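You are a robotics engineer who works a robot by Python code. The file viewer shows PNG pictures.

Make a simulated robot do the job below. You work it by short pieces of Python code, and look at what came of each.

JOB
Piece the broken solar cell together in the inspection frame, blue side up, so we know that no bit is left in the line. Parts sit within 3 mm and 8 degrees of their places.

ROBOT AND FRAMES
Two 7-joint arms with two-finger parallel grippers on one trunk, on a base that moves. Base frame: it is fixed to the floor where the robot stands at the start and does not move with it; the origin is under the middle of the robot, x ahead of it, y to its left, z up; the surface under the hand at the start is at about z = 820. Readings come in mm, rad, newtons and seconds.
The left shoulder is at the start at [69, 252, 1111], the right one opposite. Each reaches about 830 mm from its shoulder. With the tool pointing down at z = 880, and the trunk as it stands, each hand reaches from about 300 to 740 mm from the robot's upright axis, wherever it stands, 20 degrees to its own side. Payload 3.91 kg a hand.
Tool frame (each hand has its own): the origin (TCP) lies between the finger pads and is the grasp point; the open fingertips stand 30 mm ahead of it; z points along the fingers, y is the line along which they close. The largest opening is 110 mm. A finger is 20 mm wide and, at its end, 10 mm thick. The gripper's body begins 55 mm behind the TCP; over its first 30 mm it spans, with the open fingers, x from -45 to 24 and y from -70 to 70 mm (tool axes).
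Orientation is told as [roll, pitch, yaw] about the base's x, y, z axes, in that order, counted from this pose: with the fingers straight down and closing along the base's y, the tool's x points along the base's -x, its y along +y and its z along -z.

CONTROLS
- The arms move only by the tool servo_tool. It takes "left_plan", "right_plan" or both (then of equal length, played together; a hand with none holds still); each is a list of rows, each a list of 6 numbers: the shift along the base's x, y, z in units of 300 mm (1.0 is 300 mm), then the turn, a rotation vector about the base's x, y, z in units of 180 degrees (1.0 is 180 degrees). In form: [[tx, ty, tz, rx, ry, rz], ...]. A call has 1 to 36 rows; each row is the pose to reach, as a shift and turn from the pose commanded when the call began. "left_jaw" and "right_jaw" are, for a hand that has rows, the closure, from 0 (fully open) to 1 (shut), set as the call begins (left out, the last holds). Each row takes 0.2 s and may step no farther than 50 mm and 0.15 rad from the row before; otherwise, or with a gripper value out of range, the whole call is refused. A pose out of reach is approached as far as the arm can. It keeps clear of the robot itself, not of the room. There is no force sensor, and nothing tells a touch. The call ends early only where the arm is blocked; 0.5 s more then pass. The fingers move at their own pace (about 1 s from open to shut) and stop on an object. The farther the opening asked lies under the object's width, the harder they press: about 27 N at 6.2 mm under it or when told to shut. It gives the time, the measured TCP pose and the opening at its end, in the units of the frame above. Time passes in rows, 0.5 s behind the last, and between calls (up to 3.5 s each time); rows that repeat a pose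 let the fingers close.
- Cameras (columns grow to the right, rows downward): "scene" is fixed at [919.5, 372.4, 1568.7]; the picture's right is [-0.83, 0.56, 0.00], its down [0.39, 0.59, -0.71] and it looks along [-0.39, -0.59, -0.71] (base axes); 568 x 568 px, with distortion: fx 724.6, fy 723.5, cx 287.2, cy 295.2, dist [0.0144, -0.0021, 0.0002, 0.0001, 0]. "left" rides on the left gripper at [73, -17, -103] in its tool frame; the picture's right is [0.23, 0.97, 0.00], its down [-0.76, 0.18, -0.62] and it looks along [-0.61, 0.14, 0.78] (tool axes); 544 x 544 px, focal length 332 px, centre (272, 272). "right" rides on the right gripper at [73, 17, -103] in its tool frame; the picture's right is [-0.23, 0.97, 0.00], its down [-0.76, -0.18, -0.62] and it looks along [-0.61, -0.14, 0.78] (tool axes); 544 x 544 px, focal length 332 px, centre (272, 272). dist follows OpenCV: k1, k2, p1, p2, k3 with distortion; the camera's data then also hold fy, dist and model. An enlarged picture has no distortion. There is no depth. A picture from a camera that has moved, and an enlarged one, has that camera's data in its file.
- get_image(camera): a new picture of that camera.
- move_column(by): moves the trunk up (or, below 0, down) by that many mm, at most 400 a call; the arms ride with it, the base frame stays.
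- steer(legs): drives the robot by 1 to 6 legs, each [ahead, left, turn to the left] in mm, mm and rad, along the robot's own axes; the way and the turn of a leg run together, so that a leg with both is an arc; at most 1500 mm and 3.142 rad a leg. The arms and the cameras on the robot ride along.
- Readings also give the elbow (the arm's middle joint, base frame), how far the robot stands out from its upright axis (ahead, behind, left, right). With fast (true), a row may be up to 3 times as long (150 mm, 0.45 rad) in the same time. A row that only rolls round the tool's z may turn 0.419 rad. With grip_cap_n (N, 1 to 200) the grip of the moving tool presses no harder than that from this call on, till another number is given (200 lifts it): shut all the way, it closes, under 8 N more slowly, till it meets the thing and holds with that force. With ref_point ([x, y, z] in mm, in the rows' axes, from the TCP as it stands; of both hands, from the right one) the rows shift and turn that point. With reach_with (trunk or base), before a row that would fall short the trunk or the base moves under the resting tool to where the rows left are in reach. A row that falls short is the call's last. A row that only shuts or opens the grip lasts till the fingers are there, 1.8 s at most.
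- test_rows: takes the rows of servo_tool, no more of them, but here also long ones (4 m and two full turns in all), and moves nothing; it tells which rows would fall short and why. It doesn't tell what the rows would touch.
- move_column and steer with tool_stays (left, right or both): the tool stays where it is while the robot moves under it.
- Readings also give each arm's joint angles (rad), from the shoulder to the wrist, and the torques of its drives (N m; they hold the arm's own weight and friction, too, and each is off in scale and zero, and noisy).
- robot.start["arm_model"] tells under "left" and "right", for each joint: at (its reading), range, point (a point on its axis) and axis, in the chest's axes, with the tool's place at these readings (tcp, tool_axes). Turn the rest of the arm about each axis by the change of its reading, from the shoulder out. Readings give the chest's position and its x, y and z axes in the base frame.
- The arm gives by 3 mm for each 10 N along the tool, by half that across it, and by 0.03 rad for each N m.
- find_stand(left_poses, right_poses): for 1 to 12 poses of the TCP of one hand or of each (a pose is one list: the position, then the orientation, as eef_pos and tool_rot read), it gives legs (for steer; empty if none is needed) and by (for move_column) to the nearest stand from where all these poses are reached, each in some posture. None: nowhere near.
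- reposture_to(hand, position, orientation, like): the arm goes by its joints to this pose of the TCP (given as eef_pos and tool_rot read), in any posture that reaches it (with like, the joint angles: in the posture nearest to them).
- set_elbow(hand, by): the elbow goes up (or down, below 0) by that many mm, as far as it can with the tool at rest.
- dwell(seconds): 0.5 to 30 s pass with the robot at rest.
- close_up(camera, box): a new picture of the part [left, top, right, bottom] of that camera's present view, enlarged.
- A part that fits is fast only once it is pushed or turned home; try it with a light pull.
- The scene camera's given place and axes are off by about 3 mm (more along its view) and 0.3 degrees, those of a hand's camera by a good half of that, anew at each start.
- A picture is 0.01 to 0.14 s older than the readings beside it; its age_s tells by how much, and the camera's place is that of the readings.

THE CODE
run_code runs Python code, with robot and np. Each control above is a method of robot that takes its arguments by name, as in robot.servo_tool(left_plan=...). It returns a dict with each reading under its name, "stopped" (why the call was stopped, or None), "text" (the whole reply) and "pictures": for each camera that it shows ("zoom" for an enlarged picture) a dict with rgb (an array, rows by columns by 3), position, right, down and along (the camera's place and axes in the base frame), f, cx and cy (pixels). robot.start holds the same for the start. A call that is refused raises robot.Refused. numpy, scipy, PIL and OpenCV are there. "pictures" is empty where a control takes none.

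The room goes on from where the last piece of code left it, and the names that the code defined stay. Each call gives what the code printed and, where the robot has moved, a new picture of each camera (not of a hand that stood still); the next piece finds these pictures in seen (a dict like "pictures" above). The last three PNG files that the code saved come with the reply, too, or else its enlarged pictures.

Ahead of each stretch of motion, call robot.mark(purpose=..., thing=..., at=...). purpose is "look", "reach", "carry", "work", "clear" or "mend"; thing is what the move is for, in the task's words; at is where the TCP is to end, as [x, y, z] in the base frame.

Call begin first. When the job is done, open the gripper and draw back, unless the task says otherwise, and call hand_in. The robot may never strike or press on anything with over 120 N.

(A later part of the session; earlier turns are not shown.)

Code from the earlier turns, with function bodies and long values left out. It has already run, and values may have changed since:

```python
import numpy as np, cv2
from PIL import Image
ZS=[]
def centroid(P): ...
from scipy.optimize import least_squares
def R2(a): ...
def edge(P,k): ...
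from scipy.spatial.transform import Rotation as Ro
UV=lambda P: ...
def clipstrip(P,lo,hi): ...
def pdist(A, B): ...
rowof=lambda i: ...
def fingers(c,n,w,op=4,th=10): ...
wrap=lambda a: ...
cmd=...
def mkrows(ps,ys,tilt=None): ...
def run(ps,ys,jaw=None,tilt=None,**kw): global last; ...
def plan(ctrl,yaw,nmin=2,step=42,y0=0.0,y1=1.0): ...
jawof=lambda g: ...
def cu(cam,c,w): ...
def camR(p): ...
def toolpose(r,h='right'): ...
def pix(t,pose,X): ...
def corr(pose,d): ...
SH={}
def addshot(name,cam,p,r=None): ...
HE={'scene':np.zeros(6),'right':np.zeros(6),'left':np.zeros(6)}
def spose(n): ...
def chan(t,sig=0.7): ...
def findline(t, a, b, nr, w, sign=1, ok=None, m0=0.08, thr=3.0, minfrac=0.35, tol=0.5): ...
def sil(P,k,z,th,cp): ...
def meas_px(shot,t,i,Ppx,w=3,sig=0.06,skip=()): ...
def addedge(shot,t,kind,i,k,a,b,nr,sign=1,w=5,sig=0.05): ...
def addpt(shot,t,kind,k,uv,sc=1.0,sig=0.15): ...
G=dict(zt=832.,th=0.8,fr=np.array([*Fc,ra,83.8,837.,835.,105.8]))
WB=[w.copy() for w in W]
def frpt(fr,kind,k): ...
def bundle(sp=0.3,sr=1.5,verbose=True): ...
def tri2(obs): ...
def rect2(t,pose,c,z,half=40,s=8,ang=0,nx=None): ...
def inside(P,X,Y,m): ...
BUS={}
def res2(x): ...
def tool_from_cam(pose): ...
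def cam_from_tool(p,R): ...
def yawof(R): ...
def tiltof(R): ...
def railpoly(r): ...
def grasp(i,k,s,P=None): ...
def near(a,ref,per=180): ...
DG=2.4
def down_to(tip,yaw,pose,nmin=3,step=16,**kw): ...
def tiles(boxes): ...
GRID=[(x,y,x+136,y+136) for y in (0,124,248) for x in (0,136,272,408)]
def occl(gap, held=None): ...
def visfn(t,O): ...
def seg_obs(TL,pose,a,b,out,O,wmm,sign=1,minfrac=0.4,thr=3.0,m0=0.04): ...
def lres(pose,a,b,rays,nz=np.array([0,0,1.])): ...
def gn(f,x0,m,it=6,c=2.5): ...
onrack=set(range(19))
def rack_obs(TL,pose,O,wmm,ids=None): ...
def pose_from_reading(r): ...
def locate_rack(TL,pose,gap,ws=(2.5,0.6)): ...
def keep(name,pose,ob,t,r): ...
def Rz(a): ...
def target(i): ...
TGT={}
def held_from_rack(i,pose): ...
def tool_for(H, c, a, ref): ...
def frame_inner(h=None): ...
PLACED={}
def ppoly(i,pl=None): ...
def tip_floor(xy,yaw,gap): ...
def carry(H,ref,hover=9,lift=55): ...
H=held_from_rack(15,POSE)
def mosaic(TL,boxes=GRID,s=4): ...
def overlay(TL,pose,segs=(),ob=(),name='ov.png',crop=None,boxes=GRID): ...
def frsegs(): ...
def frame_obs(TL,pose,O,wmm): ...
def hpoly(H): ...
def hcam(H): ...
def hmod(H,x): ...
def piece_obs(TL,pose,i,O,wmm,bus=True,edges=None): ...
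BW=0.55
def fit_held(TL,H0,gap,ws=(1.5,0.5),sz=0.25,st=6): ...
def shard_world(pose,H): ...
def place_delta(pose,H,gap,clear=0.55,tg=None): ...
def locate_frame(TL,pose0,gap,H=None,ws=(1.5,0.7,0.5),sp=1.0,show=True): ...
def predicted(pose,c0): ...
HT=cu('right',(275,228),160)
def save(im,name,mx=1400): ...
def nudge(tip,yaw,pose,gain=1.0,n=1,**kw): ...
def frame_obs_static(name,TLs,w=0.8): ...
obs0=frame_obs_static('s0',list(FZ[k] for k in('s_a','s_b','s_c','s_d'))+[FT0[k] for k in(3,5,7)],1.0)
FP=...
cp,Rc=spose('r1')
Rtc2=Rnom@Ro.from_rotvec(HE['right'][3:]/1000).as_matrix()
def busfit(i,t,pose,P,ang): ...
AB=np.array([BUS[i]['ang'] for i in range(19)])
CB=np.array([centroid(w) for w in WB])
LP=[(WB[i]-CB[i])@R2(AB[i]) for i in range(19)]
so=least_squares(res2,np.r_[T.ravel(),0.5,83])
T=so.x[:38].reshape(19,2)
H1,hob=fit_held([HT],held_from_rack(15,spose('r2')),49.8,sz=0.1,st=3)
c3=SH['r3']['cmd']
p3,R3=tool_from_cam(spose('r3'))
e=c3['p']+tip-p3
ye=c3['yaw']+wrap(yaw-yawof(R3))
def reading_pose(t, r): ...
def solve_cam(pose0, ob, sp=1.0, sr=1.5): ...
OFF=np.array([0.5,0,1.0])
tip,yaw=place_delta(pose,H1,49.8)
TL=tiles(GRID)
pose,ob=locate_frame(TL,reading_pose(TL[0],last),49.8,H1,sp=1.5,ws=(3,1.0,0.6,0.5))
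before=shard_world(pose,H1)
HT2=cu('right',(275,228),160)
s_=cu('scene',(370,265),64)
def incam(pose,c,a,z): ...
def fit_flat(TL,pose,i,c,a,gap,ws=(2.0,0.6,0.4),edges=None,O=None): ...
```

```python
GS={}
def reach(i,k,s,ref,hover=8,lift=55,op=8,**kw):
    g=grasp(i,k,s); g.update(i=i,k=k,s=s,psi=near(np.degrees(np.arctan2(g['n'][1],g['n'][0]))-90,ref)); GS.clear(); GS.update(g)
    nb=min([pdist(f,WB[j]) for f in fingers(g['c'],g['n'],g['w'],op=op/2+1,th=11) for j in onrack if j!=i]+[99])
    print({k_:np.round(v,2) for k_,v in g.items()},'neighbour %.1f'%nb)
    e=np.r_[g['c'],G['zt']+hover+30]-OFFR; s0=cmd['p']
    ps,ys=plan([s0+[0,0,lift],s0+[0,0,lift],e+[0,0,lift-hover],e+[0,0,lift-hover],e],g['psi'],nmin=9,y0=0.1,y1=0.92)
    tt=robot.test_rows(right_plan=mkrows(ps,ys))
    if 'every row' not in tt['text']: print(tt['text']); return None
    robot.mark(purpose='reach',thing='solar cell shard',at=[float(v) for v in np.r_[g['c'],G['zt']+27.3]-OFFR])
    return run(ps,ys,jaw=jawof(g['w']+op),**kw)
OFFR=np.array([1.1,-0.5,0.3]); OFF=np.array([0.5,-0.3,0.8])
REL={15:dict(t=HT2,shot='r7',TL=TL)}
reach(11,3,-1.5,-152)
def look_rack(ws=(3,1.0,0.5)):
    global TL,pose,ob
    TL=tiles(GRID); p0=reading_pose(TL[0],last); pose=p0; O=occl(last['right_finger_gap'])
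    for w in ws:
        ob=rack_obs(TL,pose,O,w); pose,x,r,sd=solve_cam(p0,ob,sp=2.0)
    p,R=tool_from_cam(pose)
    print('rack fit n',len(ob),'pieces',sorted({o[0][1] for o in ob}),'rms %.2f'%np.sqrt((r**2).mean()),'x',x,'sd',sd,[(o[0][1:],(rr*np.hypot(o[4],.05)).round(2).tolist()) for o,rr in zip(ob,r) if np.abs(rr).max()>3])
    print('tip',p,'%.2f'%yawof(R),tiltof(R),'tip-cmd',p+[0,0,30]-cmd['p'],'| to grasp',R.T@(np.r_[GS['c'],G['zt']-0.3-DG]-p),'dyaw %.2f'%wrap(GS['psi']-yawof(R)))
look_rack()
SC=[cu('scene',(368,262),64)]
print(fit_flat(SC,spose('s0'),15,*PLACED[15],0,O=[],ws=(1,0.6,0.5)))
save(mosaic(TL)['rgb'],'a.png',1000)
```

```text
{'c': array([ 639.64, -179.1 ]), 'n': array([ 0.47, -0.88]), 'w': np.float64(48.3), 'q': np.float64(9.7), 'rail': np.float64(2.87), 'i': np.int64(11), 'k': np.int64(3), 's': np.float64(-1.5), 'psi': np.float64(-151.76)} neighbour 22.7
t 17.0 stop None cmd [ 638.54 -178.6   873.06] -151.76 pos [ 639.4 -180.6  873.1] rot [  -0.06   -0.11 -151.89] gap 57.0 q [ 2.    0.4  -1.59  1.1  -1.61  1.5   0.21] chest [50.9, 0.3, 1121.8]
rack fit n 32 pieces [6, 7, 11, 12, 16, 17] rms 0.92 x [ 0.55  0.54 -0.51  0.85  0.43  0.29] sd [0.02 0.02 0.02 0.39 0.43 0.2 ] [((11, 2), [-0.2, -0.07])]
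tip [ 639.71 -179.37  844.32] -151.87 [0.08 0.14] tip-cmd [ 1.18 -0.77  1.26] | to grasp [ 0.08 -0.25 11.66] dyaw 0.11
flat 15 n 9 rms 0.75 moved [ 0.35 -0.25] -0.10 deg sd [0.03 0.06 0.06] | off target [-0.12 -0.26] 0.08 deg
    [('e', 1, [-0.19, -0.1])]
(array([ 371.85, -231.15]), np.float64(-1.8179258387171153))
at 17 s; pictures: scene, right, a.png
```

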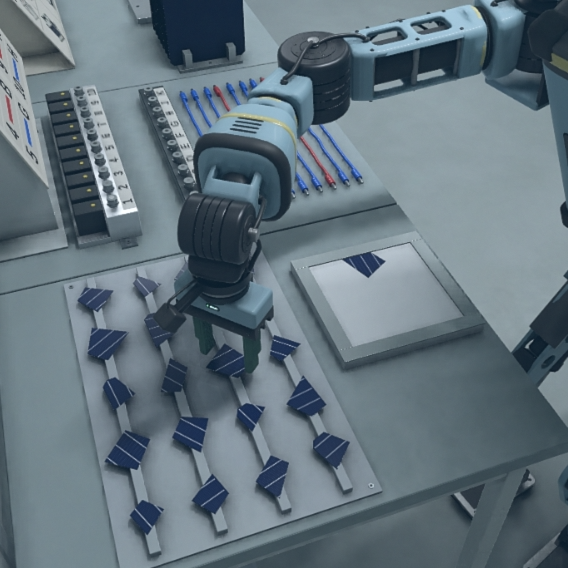

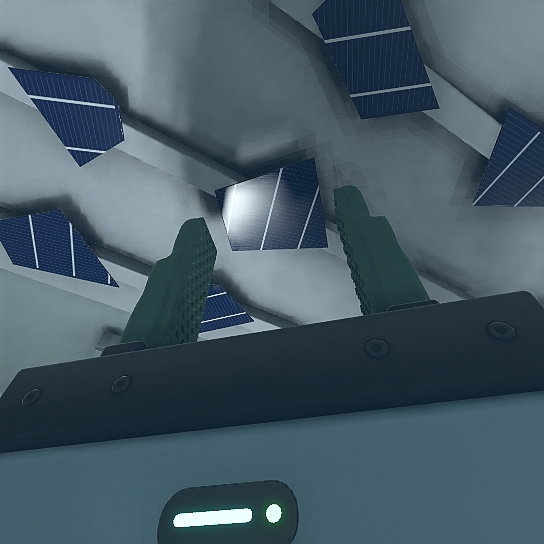

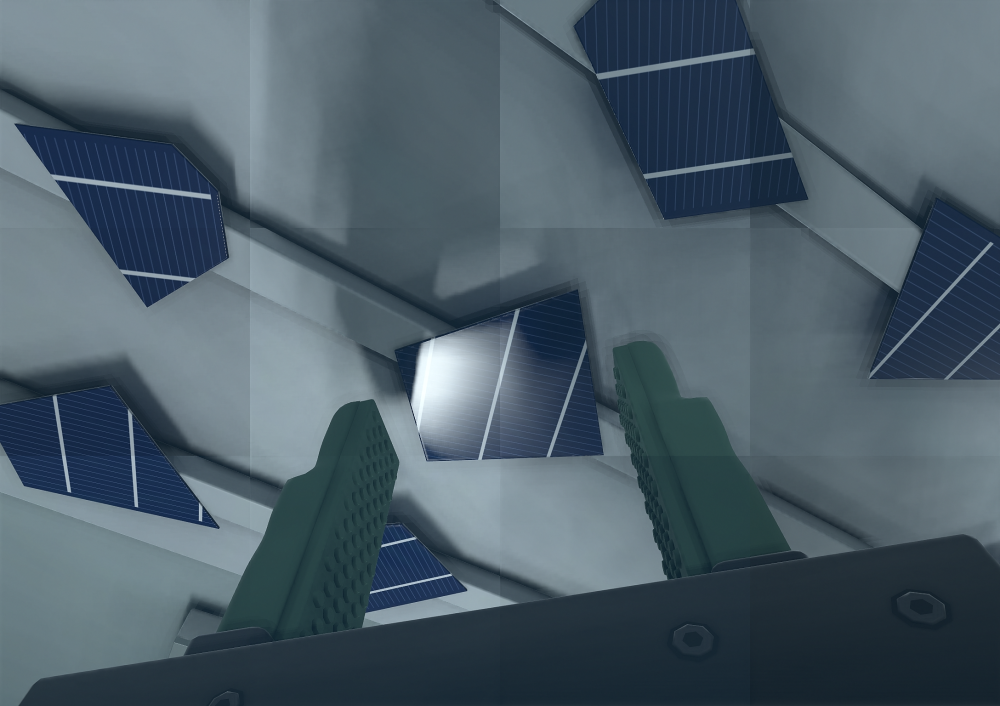

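```python
FEAT={}
def feats(i,cpos):
    P=LP[i]; o=[]
    for k in range(len(P)):
        a,b=sil(P,k,0,G['th'],cpos); o.append((('e',i,k),a,b,np.r_[edge(P,k)[3],0]))
    for j,y in enumerate(BUS[i]['ys']):
        Q=clipstrip(P[:,::-1],y-0.01,y+0.01); x0,x1=Q[:,1].min()+2,Q[:,1].max()-2
        if x1-x0<6: continue
        for sg_ in(1,-1): o.append((('b',i,2*j+(sg_>0)),np.array([x0,y+sg_*BW,0]),np.array([x1,y+sg_*BW,0]),np.array([0,-sg_,0.])))
    return o
def piece_obs(TL,pose,i,O,wmm,edges=None,tmpl=True):
    ob=[]
    for key,a,b,out in feats(i,pose[0]):
        if key[0]=='e' and edges is not None and key[2] not in edges: continue
        if tmpl and key in FEAT:
            da,db=FEAT[key]; a=a+out*da; b=b+out*db
        ob+=[(key,a,b,ry,np.hypot(sg,0.04)) for ry,sg in seg_obs(TL,pose,a,b,out,O,wmm,m0=0.04 if key[0]=='e' else 0)]
    return ob
def make_template(t,pose,i,gap):
    lp=incam(pose,CB[i],AB[i],G['zt']); out_={k:o for k,_,_,o in feats(i,lp[0])}; rep=[]
    for key,a,b,ry,sg in piece_obs([t],lp,i,occl(gap),0.5,tmpl=False):
        d=ry@lp[1].T; X=lp[0]+d*((a[2]-lp[0][2])/d[:,2])[:,None]; L=np.linalg.norm(b-a); s=(X-a)@(b-a)/L**2; e=(X-a)@out_[key]
        sl=(e[1]-e[0])/(s[1]-s[0])*min(1,(abs(s[1]-s[0])/0.45)**2); m=e.mean(); v=(m-sl*s.mean(),m+sl*(1-s.mean()))
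        if max(abs(v[0]),abs(v[1]))<0.4: FEAT[key]=v
        rep.append((key[0],key[2],np.round(v,2).tolist()))
    print('template',rep)
def htile(g=None): return cu('right',(275,222),170)
NS=[10]
def pick(dg=None,auto=True):
    global H,H1,HT,HTP
    i=GS['i']; dg=DG if dg is None else dg; NS[0]+=1; keep('h%d'%NS[0],pose,ob,TL[0],last)
    down_to(np.r_[GS['c'],G['zt']-0.3-dg],GS['psi'],pose,nmin=3)
    look_rack(); p,R=tool_from_cam(pose); e=R.T@(np.r_[GS['c'],G['zt']-0.3-dg]-p)
    if auto and abs(e[2])<0.55 and abs(e[0])<1.0 and abs(e[1])<1.2: close()
    else: print('NOT closed')
def close():
    global H,H1,HT,HTP
    i=GS['i']; NS[0]+=1; keep('h%d'%NS[0],pose,ob,TL[0],last)
    HTP=htile(); make_template(HTP,pose,i,last['right_finger_gap']); H=held_from_rack(i,pose); onrack.discard(i)
    run([cmd['p']],[cmd['yaw']],jaw=1.0,grip_cap_n=4)
    HT=htile(); H1,_=fit_held([HT],H,last['right_finger_gap'],ws=(2.0,0.8,0.4),sz=0.15,st=8); print('width %.1f'%GS['w'],'held t',H1['t'])
    save(np.hstack([HTP['rgb'],HT['rgb']]),'a.png')
pick()
```

```text
delta [ -0.08   0.27 -11.66] dyaw 0.11 tilt [0.08 0.14]
t 17.9 stop None cmd [ 638.46 -178.33  861.41] -151.66 pos [ 639.6 -179.   861.2] rot [  -0.06    0.   -151.89] gap 57.0 q [ 1.98  0.39 -1.59  1.09 -1.62  1.48  0.21] chest [50.9, 0.2, 1121.8]
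rack fit n 30 pieces [6, 7, 11, 12, 16, 17] rms 0.91 x [-0.16  0.7  -0.8   0.88  0.68 -0.45] sd [0.02 0.02 0.03 0.46 0.49 0.25] [((11, 1), [-0.08, -0.21]), ((11, 2), [-0.21, -0.09])]
tip [ 640.12 -178.38  832.06] -151.91 [0.09 0.08] tip-cmd [ 1.67 -0.05  0.65] | to grasp [-0.77  0.4  -0.61] dyaw 0.15
NOT closed
at 18 s; pictures: scene, right, 246_zoom.png, 247_zoom.png, 248_zoom.png
```

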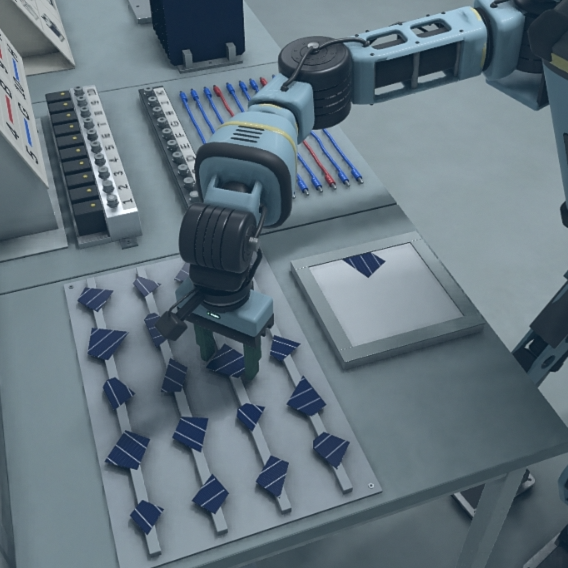

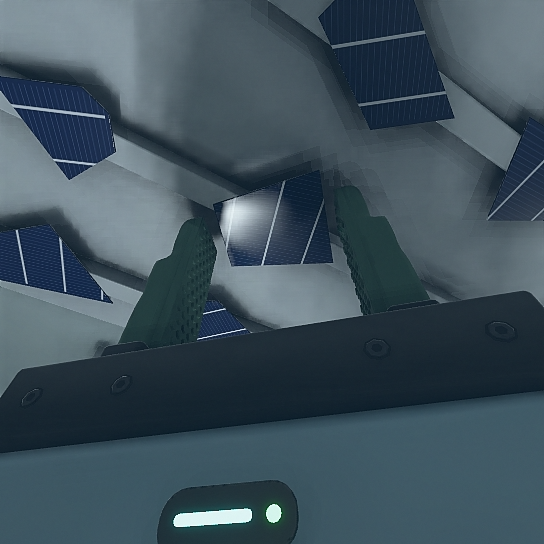

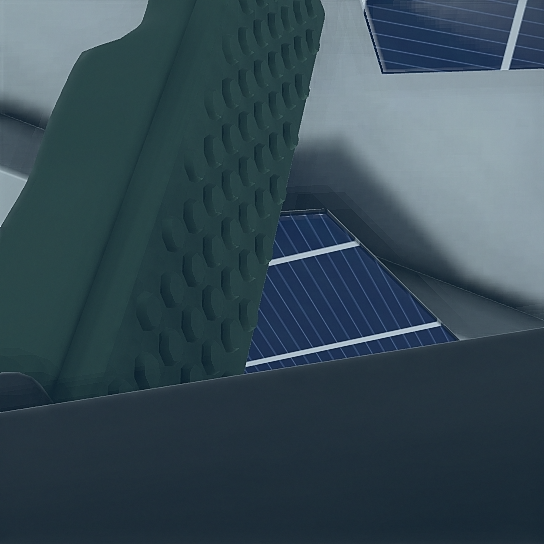

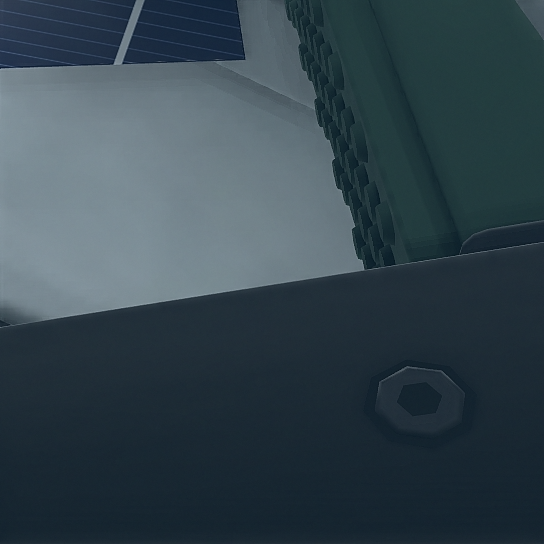

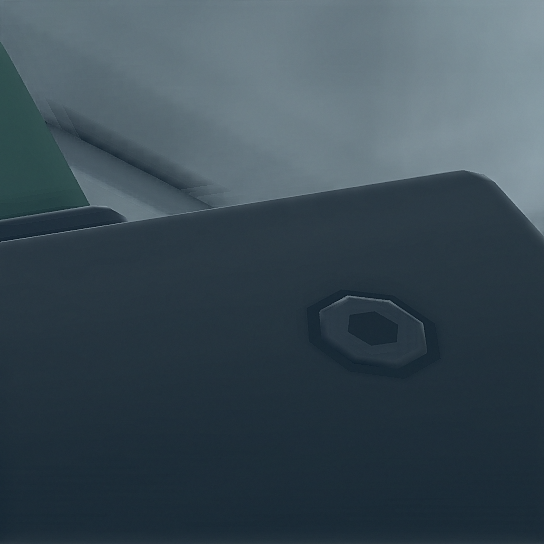

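```python
close()
```

```text
template [('e', 0, [0.01, 0.03]), ('e', 1, [-0.01, 0.28]), ('e', 2, [0.2, -0.02]), ('e', 3, [0.03, 0.02]), ('b', 1, [0.05, 0.06]), ('b', 0, [0.06, 0.07]), ('b', 3, [0.04, 0.05]), ('b', 2, [0.09, 0.09]), ('b', 5, [0.03, 0.04]), ('b', 4, [0.12, 0.13])]
t 18.9 stop None cmd [ 638.46 -178.33  861.41] -151.66 pos [ 639.5 -179.1  861.3] rot [  -0.06    0.   -151.89] gap 47.9 q [ 1.98  0.39 -1.59  1.09 -1.62  1.48  0.21] chest [50.8, 0.2, 1121.8]
held: n 10 rms 0.22 x [ 0.23 -0.44 -0.04  4.53 -4.59  0.72] sd [0.06 0.03 0.1  3.79 2.99 1.49]
    []
width 48.3 held t [-2.04  1.66 -3.35]
at 19 s; pictures: scene, right, a.png
```

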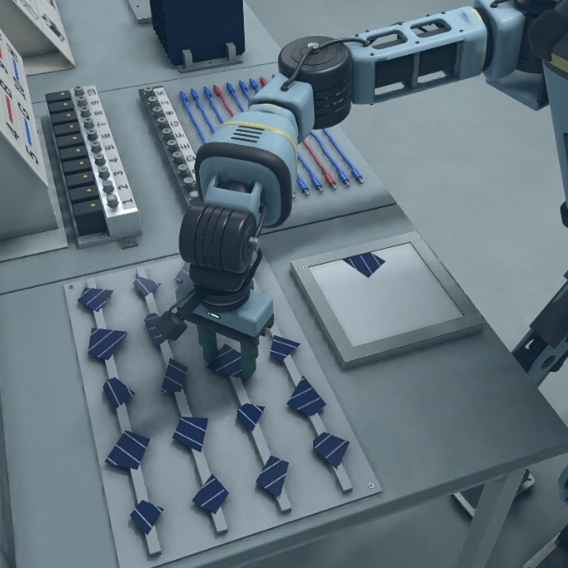

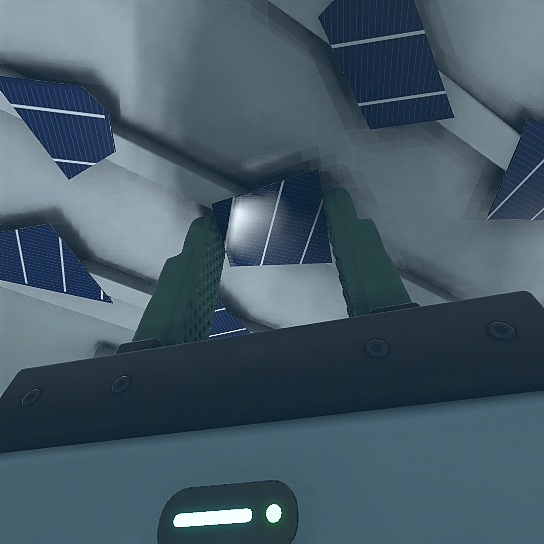

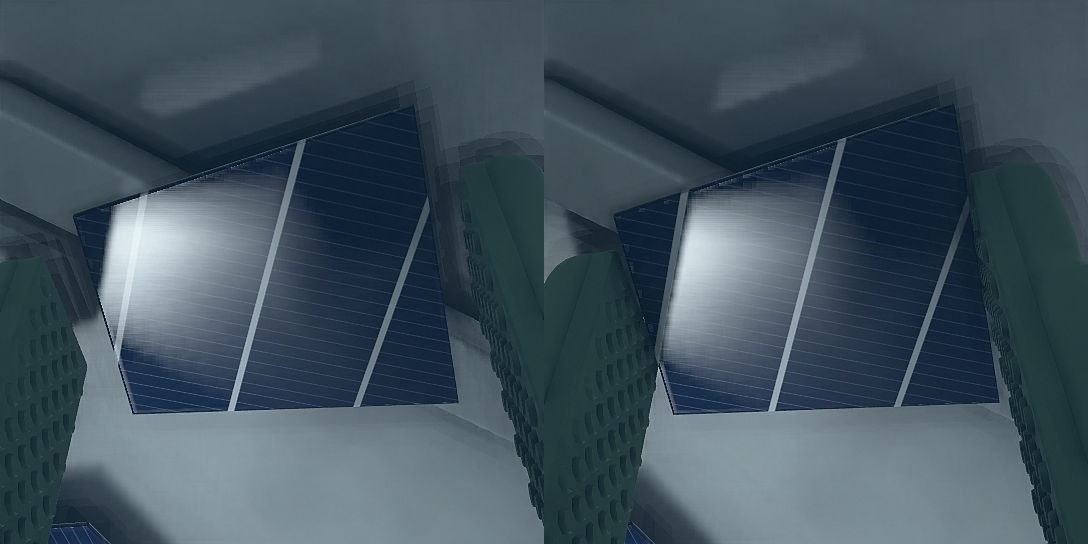

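```python
PLACED[15]=(np.array([371.8,-231.1]),PLACED[15][1])
OFF=np.array([0.6,-0.4,0.2])
r=carry(H1,-258,hover=7)
TL=tiles(GRID); HT=htile()
H2,_=fit_held([HT],H1,last['right_finger_gap'],ws=(2.0,0.8,0.4),sz=0.2,st=20)
def plsegs(ids=None):
    o=[]
    for j in (PLACED if ids is None else ids):
        P=np.c_[ppoly(j),np.full(len(LP[j]),G['fr'][5]+G['th'])]; o+=[(P[k],P[(k+1)%len(P)],(255,128,0)) for k in range(len(P))]
    return o
def show(pose,ob=(),mx=1400,crop=None,segs=None):
    overlay(TL,pose,frsegs()+plsegs() if segs is None else segs,ob,name='/tmp/ov.png',crop=crop); save(np.array(Image.open('/tmp/ov.png')),'a.png',mx)
show(reading_pose(TL[0],last))
```

```text
18 rows; first [[-0.   -0.    2.42]
 [-0.14 -0.01  9.68]
 [-2.02 -0.09 21.59]] [ 0.   -0.07 -2.57]
t 23.0 stop None cmd [ 362.57 -191.08  873.35] -258.27 pos [ 362.8 -192.1  873.2] rot [  0.11   0.06 101.64] gap 47.9 q [ 1.99  0.89 -1.65  2.35 -1.71  1.51  2.83] chest [51.7, 0.5, 1119.8]
held: n 10 rms 0.28 x [ 0.03  0.02  0.02  3.55 -2.67 -0.49] sd [0.07 0.03 0.11 4.26 3.34 1.51]
    []
at 23 s; pictures: scene, right, a.png
```

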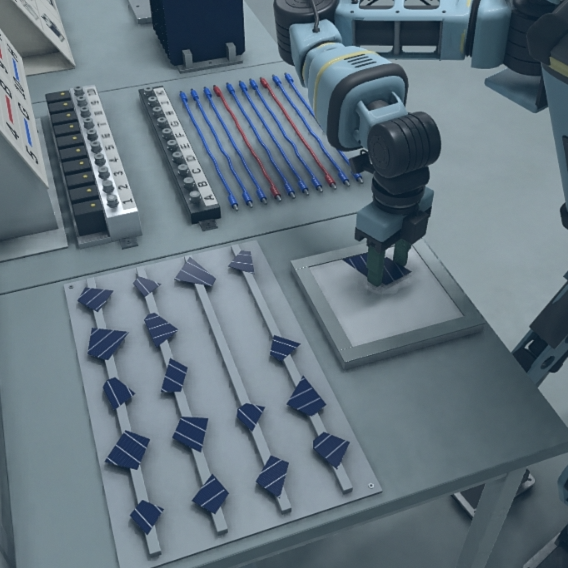

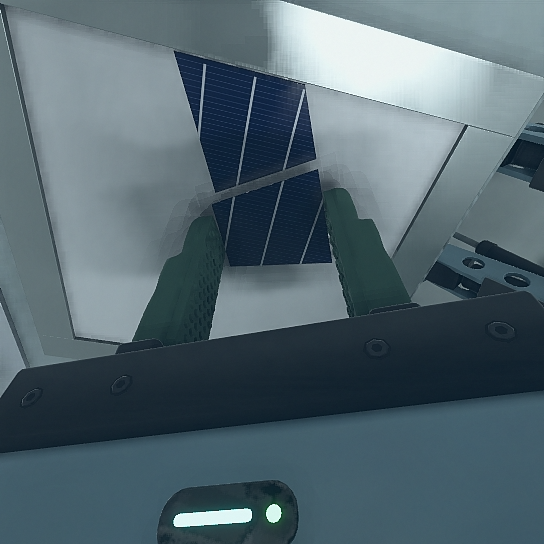

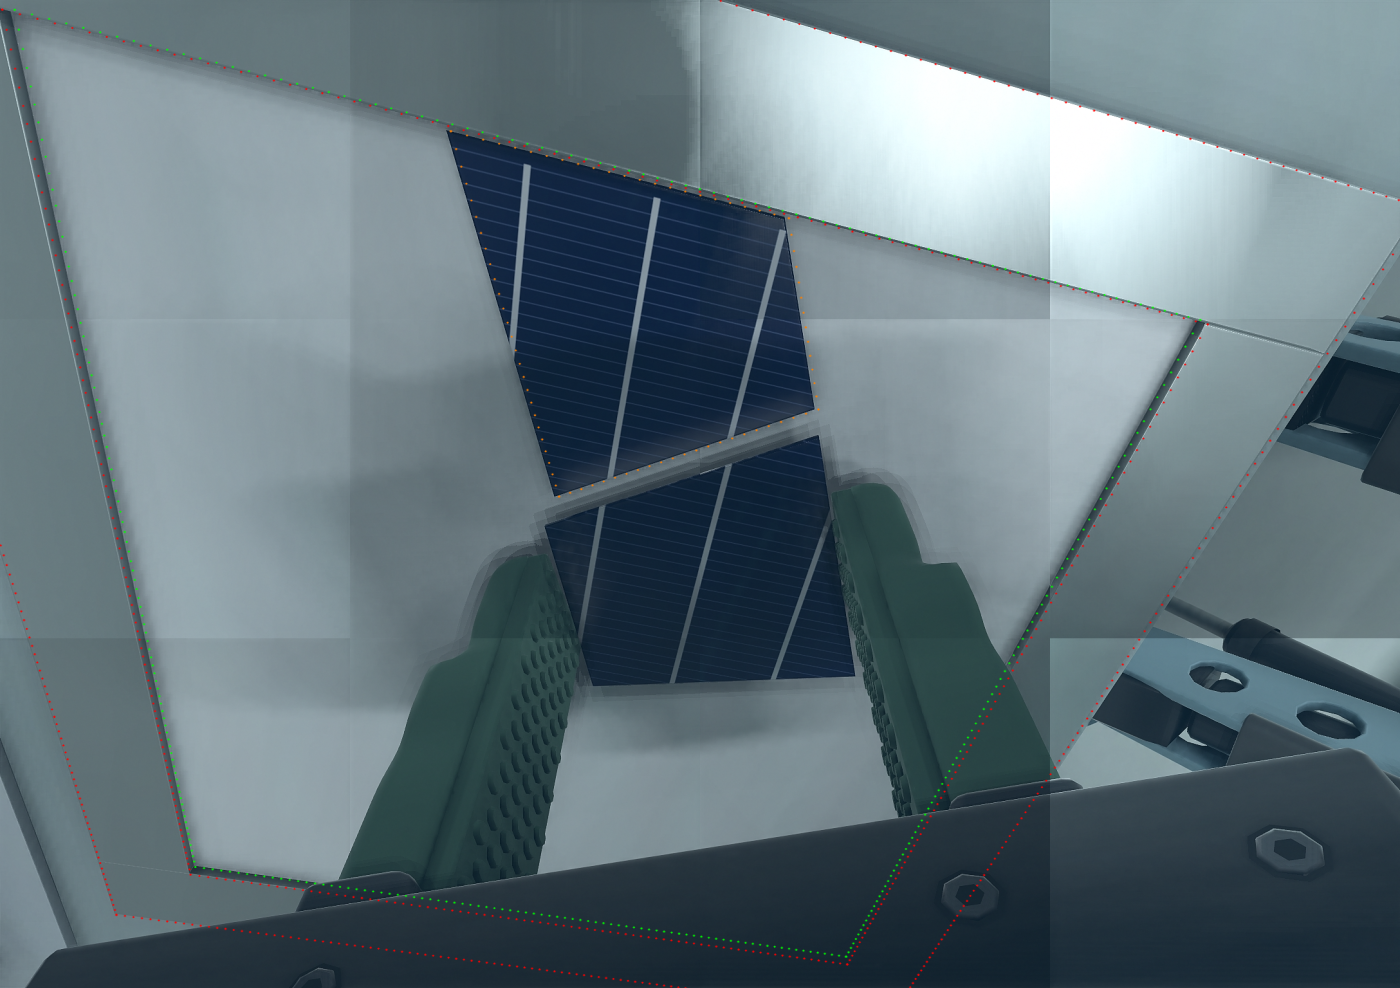

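```python
FS={}
FR0=G['fr'].copy()
def fs_add(name,prior,pose,ob,fixed=False):
    p0,R0=tool_from_cam(prior); p,R=tool_from_cam(pose)
    FS[name]=dict(p0=p0,R0=R0,x=np.r_[p-p0,1000*Ro.from_matrix(R@R0.T).as_rotvec()],fixed=fixed); fs_set(name,ob)
def fs_set(name,ob):
    s=FS[name]; s['ob']=ob
    s['id']=np.array([o[0][1] if o[0][0] in 'eb' else -1 for o in ob]); s['A']=np.array([o[1] for o in ob]); s['B']=np.array([o[2] for o in ob])
    s['rays']=np.array([o[3] for o in ob]); s['sig']=np.array([o[4] for o in ob])
def fs_pose(name,x=None):
    s=FS[name]; x=s['x'] if x is None else x; return cam_from_tool(s['p0']+x[:3],Ro.from_rotvec(x[3:]/1000).as_matrix()@s['R0'])
def fs_res(name,x,fr,PP):
    s=FS[name]; cp,R=fs_pose(name,x); A=s['A'].copy(); B=s['B'].copy(); m=s['id']>=0
    if m.any():
        q=PP[s['id'][m]]; c,sn=np.cos(q[:,2]/30),np.sin(q[:,2]/30)
        for M,S_ in((A,s['A']),(B,s['B'])):
            L=S_[m]; M[m]=np.c_[q[:,0]+c*L[:,0]-sn*L[:,1],q[:,1]+sn*L[:,0]+c*L[:,1],L[:,2]+fr[5]+G['th']]
    cache={}
    for j in np.nonzero(~m)[0]:
        kd,_,k=s['ob'][j][0]
        if (kd,k) not in cache: cache[kd,k]=(frpt(fr,kd,k),frpt(fr,kd,(k+1)%4))
        A[j],B[j]=cache[kd,k]
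    d=s['rays']@R.T; X=cp+d*((A[:,2,None]-cp[2])/d[...,2])[...,None]; t=(B-A)[:,:2]; t/=np.linalg.norm(t,axis=1,keepdims=True)
    return (((X[...,0]-A[:,0,None])*t[:,1,None]-(X[...,1]-A[:,1,None])*t[:,0,None])/s['sig'][:,None]).ravel()
def FB(it=3,verbose=False):
    names=list(FS); ids=list(PLACED); PP=np.zeros((19,3))
    for j in ids: PP[j]=[*PLACED[j][0],PLACED[j][1]*30]
    fr=G['fr'].copy(); n=7+57+6*len(names); fsig=np.array([1,1,0.003,0.3,0.4,0.4,0.3])
    for k in range(it):
        Hs=np.zeros((n,n)); g=np.zeros(n); Hs[:7,:7]+=np.diag(1/fsig**2); g[:7]+=(fr-FR0)/fsig**2; Hs[7:64,7:64]+=np.eye(57)*0.05
        for si,nm in enumerate(names):
            s=FS[nm]; x=s['x']; r=fs_res(nm,x,fr,PP); J=np.zeros((len(r),70)); e=1e-5
            for a in range(7): J[:,a]=(fs_res(nm,x,fr+e*np.eye(7)[a],PP)-r)/e
            idr=np.repeat(s['id'],2); m=np.nonzero(idr>=0)[0]
            for a in range(3): J[m,7+3*idr[m]+a]=((fs_res(nm,x,fr,PP+e*np.eye(3)[a])-r)/e)[m]
            for a in range(6): J[:,64+a]=(fs_res(nm,x+e*np.eye(6)[a],fr,PP)-r)/e
            w=1/(1+(r/2)**2); ix=np.r_[0:64,64+6*si:70+6*si]
            Hs[np.ix_(ix,ix)]+=J.T@(J*w[:,None]); g[ix]+=J.T@(w*r)
            sg=np.full(6,1e-3) if s['fixed'] else np.array([3,3,1.5,1.5,1.5,5]); ix=ix[64:]; Hs[ix,ix]+=1/sg**2; g[ix]+=x/sg**2
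        d=-np.linalg.solve(Hs,g); fr+=d[:7]; PP+=d[7:64].reshape(19,3)
        for si,nm in enumerate(names): FS[nm]['x']=FS[nm]['x']+d[64+6*si:70+6*si]
    G['fr']=fr; G['PP']=PP
    for j in ids: PLACED[j]=(PP[j,:2].copy(),PP[j,2]/30)
    G['sd']=np.sqrt(np.diag(np.linalg.inv(Hs))[-6:])
    if verbose:
        print('fr',fr,'%.2f'%np.degrees(fr[2]))
        for nm in names:
            p,R=tool_from_cam(fs_pose(nm)); r=fs_res(nm,FS[nm]['x'],fr,PP); print(nm,len(r)//2,'rms %.2f'%np.sqrt((r**2).mean()),FS[nm]['x'],'tip',p)
def placed_obs(TL,pose,O,w,ids=None):
    ob=[]
    for j in (PLACED if ids is None else ids):
        c,a=PLACED[j]; P=ppoly(j); free=[]
        for k in range(len(P)):
            a_,b_,t,n=edge(P,k); pts=a_+np.linspace(0.15,0.85,6)[:,None]*(b_-a_)+n*2.2
            blocked=np.abs((pts-G['fr'][:2])@R2(G['fr'][2])).max()>G['fr'][3] or any(inside(ppoly(m),pts[:,0],pts[:,1],0).any() for m in PLACED if m!=j)
            if not blocked or w<=0.45: free.append(k)
        ob+=piece_obs(TL,incam(pose,c,a,G['fr'][5]+G['th']),j,O,w,edges=free)
    return ob
def frame_obs2(TL,pose,O,w): return [(k,a,b,ry,np.hypot(sg,0.08)) for k,a,b,ry,sg in frame_obs(TL,pose,O,w)]
# earlier shots
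fs_add('s0',spose('s0'),spose('s0'),obs0+placed_obs(SC,spose('s0'),[],0.6),fixed=True)
o7=frame_obs2(REL[15]['TL'],spose('r7'),occl(57,hpoly(dict(H1,i=15))*[1,1,1]),0.6)+piece_obs([REL[15]['t']],incam(spose('r7'),*PLACED[15],G['fr'][5]+G['th']),15,occl(57),0.8)
fs_add('r7',reading_pose(REL[15]['TL'][0],SH['r7']['r']),spose('r7'),o7)
def look_frame(name,Hh=None,ws=(2.5,1.0,0.6,0.45),retile=True,start=None,verbose=False,extra=()):
    global TL,pose,ob
    if retile: TL=tiles(GRID)
    prior=reading_pose(TL[0],last); pose=prior if start is None else start; O=occl(last['right_finger_gap'],None if Hh is None else hpoly(Hh))
    for w in ws:
        ob=frame_obs2(TL,pose,O,max(w,0.6))+placed_obs(list(TL)+list(extra),pose,O,w); fs_add(name,prior,pose,ob); s=FS[name]; PP=np.zeros((19,3))
        for j in PLACED: PP[j]=[*PLACED[j][0],PLACED[j][1]*30]
        f=lambda x:np.r_[fs_res(name,x,G['fr'],PP),x/[3,3,1.5,1.5,1.5,5]]
        s['x'],r,sd=gn(f,s['x'],2*len(ob),it=6,c=2); pose=fs_pose(name)
    FB(2,verbose); pose=fs_pose(name); p,R=tool_from_cam(pose); r=fs_res(name,FS[name]['x'],G['fr'],G['PP']).reshape(-1,2)
    print(name,'n',len(ob),'frame edges',sorted({o[0][2] for o in ob if o[0][0] not in 'eb'}),'pieces',sorted({o[0][1] for o in ob if o[0][0] in 'eb'}),'med %.2f bad %d'%(np.median(np.abs(r)),(np.abs(r).max(1)>3).sum()),'x',FS[name]['x'],'sd',G['sd'][:3])
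    print('  tip',p,'%.2f'%yawof(R),tiltof(R),'tip-cmd',p+[0,0,30]-cmd['p'])
look_frame('p11a',H2,retile=False,verbose=True)
print(PLACED[15][0]-target(15)[0]); place_delta(pose,H2,47.9)
r=fs_res('p11a',FS['p11a']['x'],G['fr'],G['PP']).reshape(-1,2); print([(o[0],(rr*o[4]).round(2).tolist()) for o,rr in zip(ob,r)])
```

```text
fr [ 388.06 -169.29   -0.25   84.26  839.05  836.66  104.93] -14.23
s0 36 rms 0.55 [ 0.  0. -0. -0. -0.  0.] tip [ 849.83  269.91 1479.98]
r7 20 rms 0.98 [-0.3  -0.92  0.23  1.97 -0.34 -0.31] tip [ 378.08 -227.04  840.33]
p11a 41 rms 0.95 [-0.46  0.25 -0.02  1.57 -1.28 -0.6 ] tip [ 363.65 -191.8   843.91]
p11a n 41 frame edges [0, 1, 2, 3] pieces [15] med 0.54 bad 1 x [-0.46  0.25 -0.02  1.57 -1.28 -0.6 ] sd [0.17 0.2  0.2 ]
  tip [ 363.65 -191.8   843.91] 101.59 [0.09 0.01] tip-cmd [ 1.09 -0.71  0.56]
[-0.04 -0.08]
shard err [ 0.45 -0.35] -0.11 deg tilt [-0.58  0.11] tip above support 7.24 shard top above floor 10.57
[(('in', 0, 0), [-0.01, -0.01]), (('in', 0, 0), [0.54, 0.5]), (('in', 0, 0), [-0.29, -0.29]), (('in', 0, 0), [-0.29, -0.28]), (('out', 0, 0), [0.11, 0.11]), (('out', 0, 0), [0.11, 0.11]), (('in', 0, 1), [-0.06, -0.07]), (('in', 0, 1), [-0.13, -0.11]), (('floor', 0, 1), [0.02, 0.01]), (('floor', 0, 1), [0.03, 0.01]), (('out', 0, 1), [0.15, 0.15]), (('out', 0, 1), [0.14, 0.14]), (('out', 0, 1), [-0.16, -0.14]), (('in', 0, 2), [0.1, 0.09]), (('floor', 0, 2), [0.09, 0.09]), (('in', 0, 3), [-0.01, -0.02]), (('in', 0, 3), [0.02, 0.01]), (('in', 0, 3), [0.01, 0.02]), (('floor', 0, 3), [0.07, 0.09]), (('floor', 0, 3), [0.04, 0.06]), (('floor', 0, 3), [0.02, 0.03]), (('out', 0, 3), [-0.16, -0.15]), (('out', 0, 3), [-0.19, -0.17]), (('e', 15, 0), [-0.0, -0.02]), (('e', 15, 0), [0.02, 0.01]), (('e', 15, 1), [-0.05, 0.01]), (('e', 15, 1), [-0.14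, -0.09]), (('e', 15, 2), [0.02, -0.01]), (('e', 15, 2), [-0.02, -0.03]), (('e', 15, 3), [0.02, 0.02]), (('e', 15, 3), [0.02, 0.02]), (('b', 15, 1), [0.08, 0.08]), (('b', 15, 1), [0.08, 0.08]), (('b', 15, 0), [-0.03, -0.03]), (('b', 15, 0), [-0.03, -0.03]), (('b', 15, 3), [0.06, 0.06]), (('b', 15, 3), [0.07, 0.06]), (('b', 15, 2), [-0.03, -0.03]), (('b', 15, 2), [-0.04, -0.04]), (('b', 15, 5), [0.05, 0.04]), (('b', 15, 4), [-0.04, -0.04])]
at 23 s; pictures: none, as the robot has not moved
```

```python
MV=[]
CLR=1.05
def gaps(i,pl):
    P=ppoly(i,pl); o={j:round(float(pdist(P,ppoly(j))),2) for j in PLACED if j!=i and pdist(P,ppoly(j))<3}
    Q=(P-G['fr'][:2])@R2(G['fr'][2])
    for ax in(0,1):
        d=G['fr'][3]-np.abs(Q[:,ax]).max()
        if d<4: o['rim'+'uv'[ax]]=round(float(d),2)
    return o
def status(Hh):
    tip,yaw=place_delta(pose,Hh,last['right_finger_gap'],clear=CLR,tg=TGT.get(Hh['i'])); q,aa,tl=shard_world(pose,Hh); print('  gaps if dropped now',gaps(Hh['i'],(q[:2],aa)))
    return tip,yaw
def step(Hh,kind='down',gain=1.0,dz=None,extra=np.zeros(3)):
    tip,yaw=place_delta(pose,Hh,last['right_finger_gap'],clear=CLR,tg=TGT.get(Hh['i'])); p0,R0=tool_from_cam(pose); c0=dict(cmd); l0=last; pz=pose
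    if dz is not None: tip[2]=p0[2]+dz
    tip=tip+extra
    if kind=='down': down_to(tip,yaw,pose,nmin=3)
    else: nudge(tip,yaw,pose,gain=gain,n=2)
    NS[0]+=1; look_frame('p%d_%d'%(Hh['i'],NS[0]),Hh,ws=(1.3,0.7,0.45),start=predicted(pz,c0))
    p,R=tool_from_cam(pose); MV.append(dict(dc=cmd['p']-c0['p'],dp=p-p0,dyc=cmd['yaw']-c0['yaw'],dy=wrap(yawof(R)-yawof(R0)),q0=l0['right_joint angles'],q1=last['right_joint angles']))
    print('  commanded',MV[-1]['dc'],'%.2f'%MV[-1]['dyc'],'moved',MV[-1]['dp'],'%.2f'%MV[-1]['dy'],'dq',1000*(np.array(MV[-1]['q1'])-MV[-1]['q0']),'tau',last['right_joint torques'][:4])
    status(Hh); save(mosaic(TL)['rgb'][300:1300,600:1600],'a.png',600)
step(H2)
```

```text
shard err [ 0.45 -0.35] -0.11 deg tilt [-0.58  0.11] tip above support 7.24 shard top above floor 10.57
delta [-0.45  0.36 -6.19] dyaw 0.11 tilt [0.09 0.01]
t 23.8 stop None cmd [ 362.12 -190.72  867.16] -258.15 pos [ 364.6 -192.2  867.3] rot [  0.17  -0.06 101.7 ] gap 47.9 q [ 1.98  0.89 -1.66  2.34 -1.73  1.5   2.83] chest [51.7, 0.5, 1119.8]
p11_13 n 42 frame edges [0, 1, 2, 3] pieces [15] med 0.56 bad 1 x [-0.97  0.58 -0.01  0.92 -1.58 -0.95] sd [0.16 0.18 0.2 ]
  tip [ 363.44 -191.51  837.68] 101.62 [0.07 0.03] tip-cmd [ 1.32 -0.78  0.52]
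  commanded [-0.45  0.36 -6.19] 0.11 moved [-0.21  0.29 -6.23] 0.03 dq [-14.  -2.  -7.  -4. -19.  -7.   0.] tau [12.38, 0.96, 7.71, 1.02]
shard err [ 0.2  -0.11] -0.08 deg tilt [-0.56  0.09] tip above support 0.95 shard top above floor 4.28
  gaps if dropped now {15: 0.9}
at 24 s; pictures: scene, right, a.png
```

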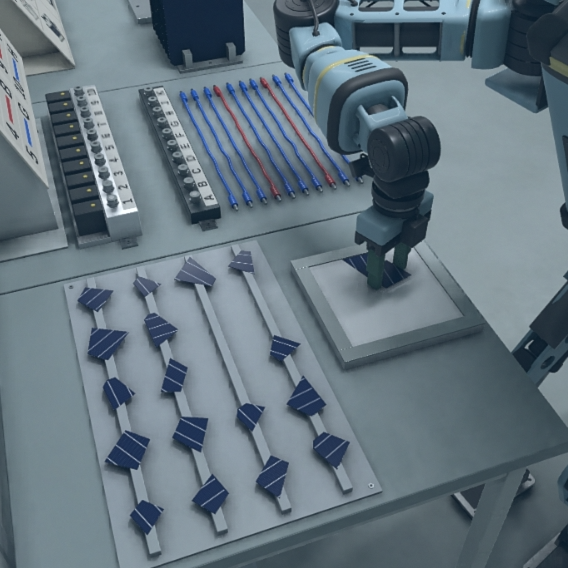

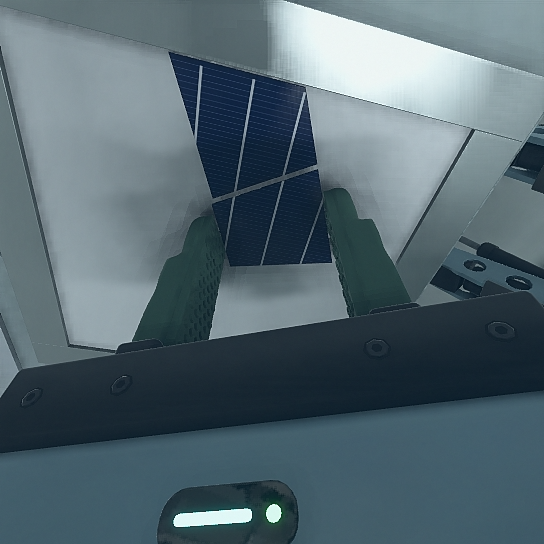

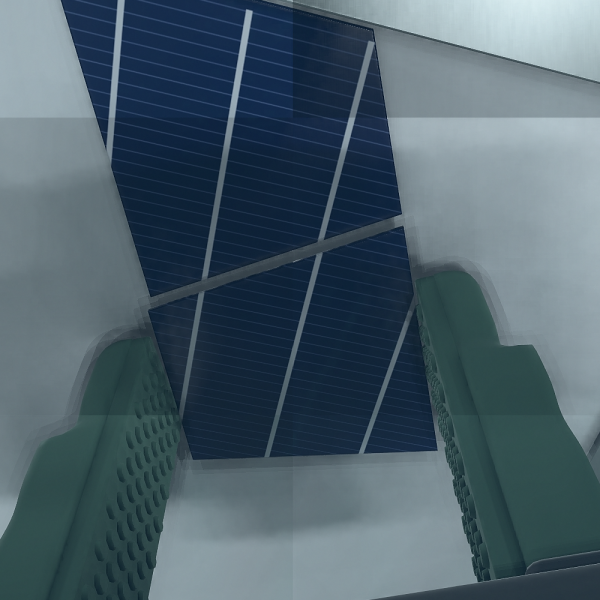

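```python
def release(Hh):
    global HT2
    i=Hh['i']; before=shard_world(pose,Hh); name=list(FS)[-1]; g0=last['right_finger_gap']; p0=pose
    robot.mark(purpose='clear',thing='solar cell shard',at=[float(v) for v in cmd['p']])
    run([cmd['p']],[cmd['yaw']],jaw=jawof(g0+7))
    HT2=htile(); PLACED[i]=fit_flat([HT2],p0,i,before[0][:2],before[1],last['right_finger_gap'],ws=(1.2,0.5,0.35))
    NS[0]+=1; look_frame('q%d_%d'%(i,NS[0]),None,ws=(0.6,0.4),start=p0,extra=[HT2])
    print('  drop',PLACED[i][0]-before[0][:2],'in tool',(tool_from_cam(pose)[1].T@np.r_[PLACED[i][0]-before[0][:2],0])[:2],'%.2f'%wrap(np.degrees(PLACED[i][1]-before[1])),'off target',PLACED[i][0]-target(i)[0],'%.2f'%wrap(np.degrees(PLACED[i][1]-target(i)[1])),'gaps',gaps(i,PLACED[i]))
    # is it flat? free fit of height and tilt
    z=G['fr'][5]+G['th']; p,R=tool_from_cam(pose); Hf=dict(i=i,t=R.T@(np.r_[PLACED[i][0],z]-p),R=R.T@Rz(PLACED[i][1]))
    fit_held([HT2],Hf,last['right_finger_gap'],ws=(0.4,),sz=1,st=40)
    save(HT2['rgb'],'a.png')
release(H2)
```

```text
t 24.4 stop None cmd [ 362.12 -190.72  867.16] -258.15 pos [ 364.6 -192.1  867.3] rot [  0.17  -0.06 101.7 ] gap 55.1 q [ 1.98  0.89 -1.66  2.34 -1.73  1.5   2.83] chest [51.7, 0.5, 1119.8]
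flat 11 n 10 rms 0.56 moved [-0.02  0.15] -0.04 deg sd [0.02 0.04 0.04] | off target [0.17 0.04] -0.13 deg
    [('e', 2, [-0.0, -0.13])]
q11_14 n 77 frame edges [0, 1, 2, 3] pieces [11, 15] med 0.43 bad 1 x [-0.86  0.68  0.03  0.16 -2.1  -0.91] sd [0.15 0.17 0.19]
  tip [ 363.56 -191.3   837.72] 101.63 [ 0.03 -0.01] tip-cmd [ 1.44 -0.58  0.57]
  drop [0.09 0.29] in tool [-0.27 -0.15] -0.03 off target [0.2  0.09] -0.11 gaps {15: 1.03}
held: n 10 rms 0.39 x [ 0.    0.01  0.02  2.15 -3.73  0.28] sd [0.07 0.03 0.13 4.76 3.63 1.7 ]
    []
at 24 s; pictures: scene, right, a.png
```

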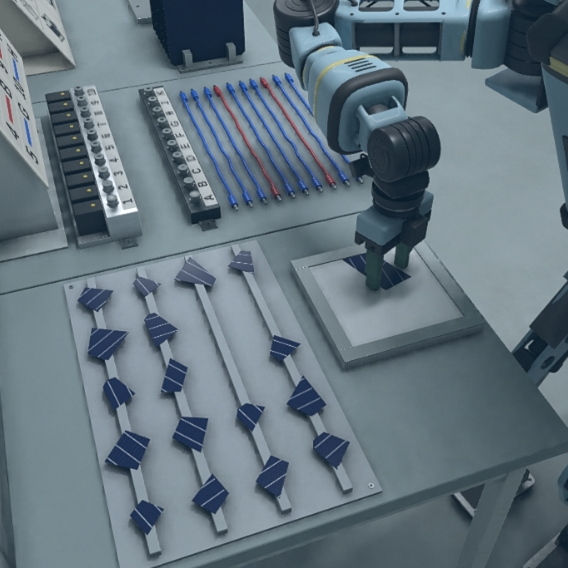

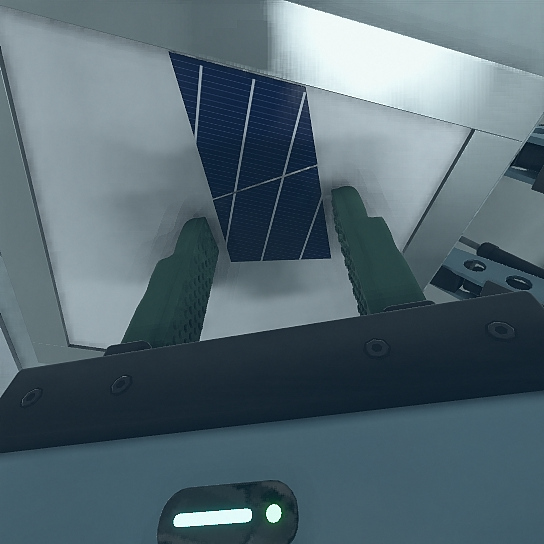

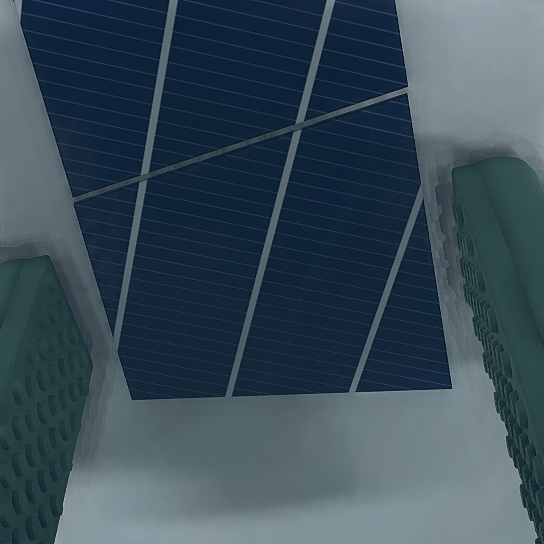

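```python
OFFR=np.array([1.3,-0.4,0.7]); OFF=np.array([0.6,-0.2,0.5])
def pick(dg=None):
    i=GS['i']; dg=DG if dg is None else dg; NS[0]+=1; keep('h%d'%NS[0],pose,ob,TL[0],last)
    down_to(np.r_[GS['c'],G['zt']-0.3-dg],GS['psi'],pose,nmin=3)
    look_rack(); p,R=tool_from_cam(pose); e=R.T@(np.r_[GS['c'],G['zt']-0.3-dg]-p)
    n=-R[:2,1]/np.linalg.norm(R[:2,1]); cl=min(pdist(f,railpoly(rowof(i))) for f in fingers(p[:2],n,GS['w'],op=4,th=10)); print('rail clearance %.1f'%cl)
    if -0.9<e[2]<0.55 and abs(e[0])<1.0 and abs(e[1])<1.3 and cl>0.5: close()
    else: print('NOT closed'); save(mosaic(TL)['rgb'][300:1300,600:1600],'a.png',600)
def get(i,k,s,ref,**kw):
    if reach(i,k,s,ref,**kw) is None or last['stopped']: return
    look_rack(); p,R=tool_from_cam(pose); e=R.T@(np.r_[GS['c'],G['zt']]-p)
    if len(ob)>=6 and np.abs(e[:2]).max()<2.5 and 6<e[2]<10.5: pick()
    else: print('check hover'); save(mosaic(TL)['rgb'],'a.png',1000)
get(10,0,-6.5,-262)
```

```text
{'c': array([ 602.41, -361.37]), 'n': array([-0.99, -0.14]), 'w': np.float64(47.36), 'q': np.float64(-4.24), 'rail': np.float64(3.58), 'i': np.int64(10), 'k': np.int64(0), 's': np.float64(-6.5), 'psi': np.float64(-262.2)} neighbour 3.3
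t 27.2 stop None cmd [ 601.11 -360.97  872.66] -262.20 pos [ 600.6 -360.9  871.5] rot [ 0.06  0.11 98.03] gap 55.1 q [ 2.    0.82 -1.59  1.3  -1.61  1.49  1.91] chest [51.1, 0.4, 1120.6]
rack fit n 25 pieces [0, 1, 5, 6, 10, 14] rms 0.99 x [ 0.16 -0.78  0.23 -1.89 -2.22 -1.68] sd [0.02 0.03 0.03 0.62 0.31 0.26] []
tip [ 602.24 -361.21  843.08] 97.94 [-0.15 -0.04] tip-cmd [ 1.13 -0.24  0.42] | to grasp [ 0.15 -0.14 10.42] dyaw -0.14
delta [  0.17  -0.16 -10.42] dyaw -0.14 tilt [-0.15 -0.04]
t 28.0 stop None cmd [ 601.29 -361.13  862.24] -262.34 pos [ 602.7 -362.1  860.8] rot [-0.06  0.11 97.92] gap 55.1 q [ 1.98  0.82 -1.59  1.29 -1.61  1.47  1.91] chest [51.1, 0.4, 1120.6]
rack fit n 25 pieces [0, 1, 5, 6, 10, 14] rms 1.04 x [-0.19 -0.12  0.27 -0.37 -1.91 -1.51] sd [0.02 0.03 0.03 0.68 0.32 0.27] []
tip [ 603.26 -361.88  832.35] 97.90 [-0.15 -0.13] tip-cmd [ 1.97 -0.75  0.11] | to grasp [-0.62  0.77 -0.31] dyaw -0.10
rail clearance 2.6
template [('e', 0, [-0.02, 0.0]), ('e', 1, [0.06, 0.03]), ('e', 2, [-0.06, 0.09]), ('e', 3, [-0.27, -0.03]), ('b', 3, [0.05, 0.04]), ('b', 2, [0.06, 0.05]), ('b', 5, [0.01, 0.03]), ('b', 4, [0.1, 0.09])]
t 29.0 stop None cmd [ 601.29 -361.13  862.24] -262.34 pos [ 602.7 -361.9  860.9] rot [ 0.    0.17 97.4 ] gap 47.0 q [ 1.98  0.82 -1.59  1.29 -1.61  1.47  1.92] chest [51.1, 0.4, 1120.6]
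held: n 8 rms 0.07 x [ 0.26 -0.78  0.03 -1.4   0.23 -4.44] sd [0.08 0.02 0.12 4.11 2.68 1.04]
    []
width 47.4 held t [-6.86  6.75 -3.02]
at 29 s; pictures: scene, right, a.png
```

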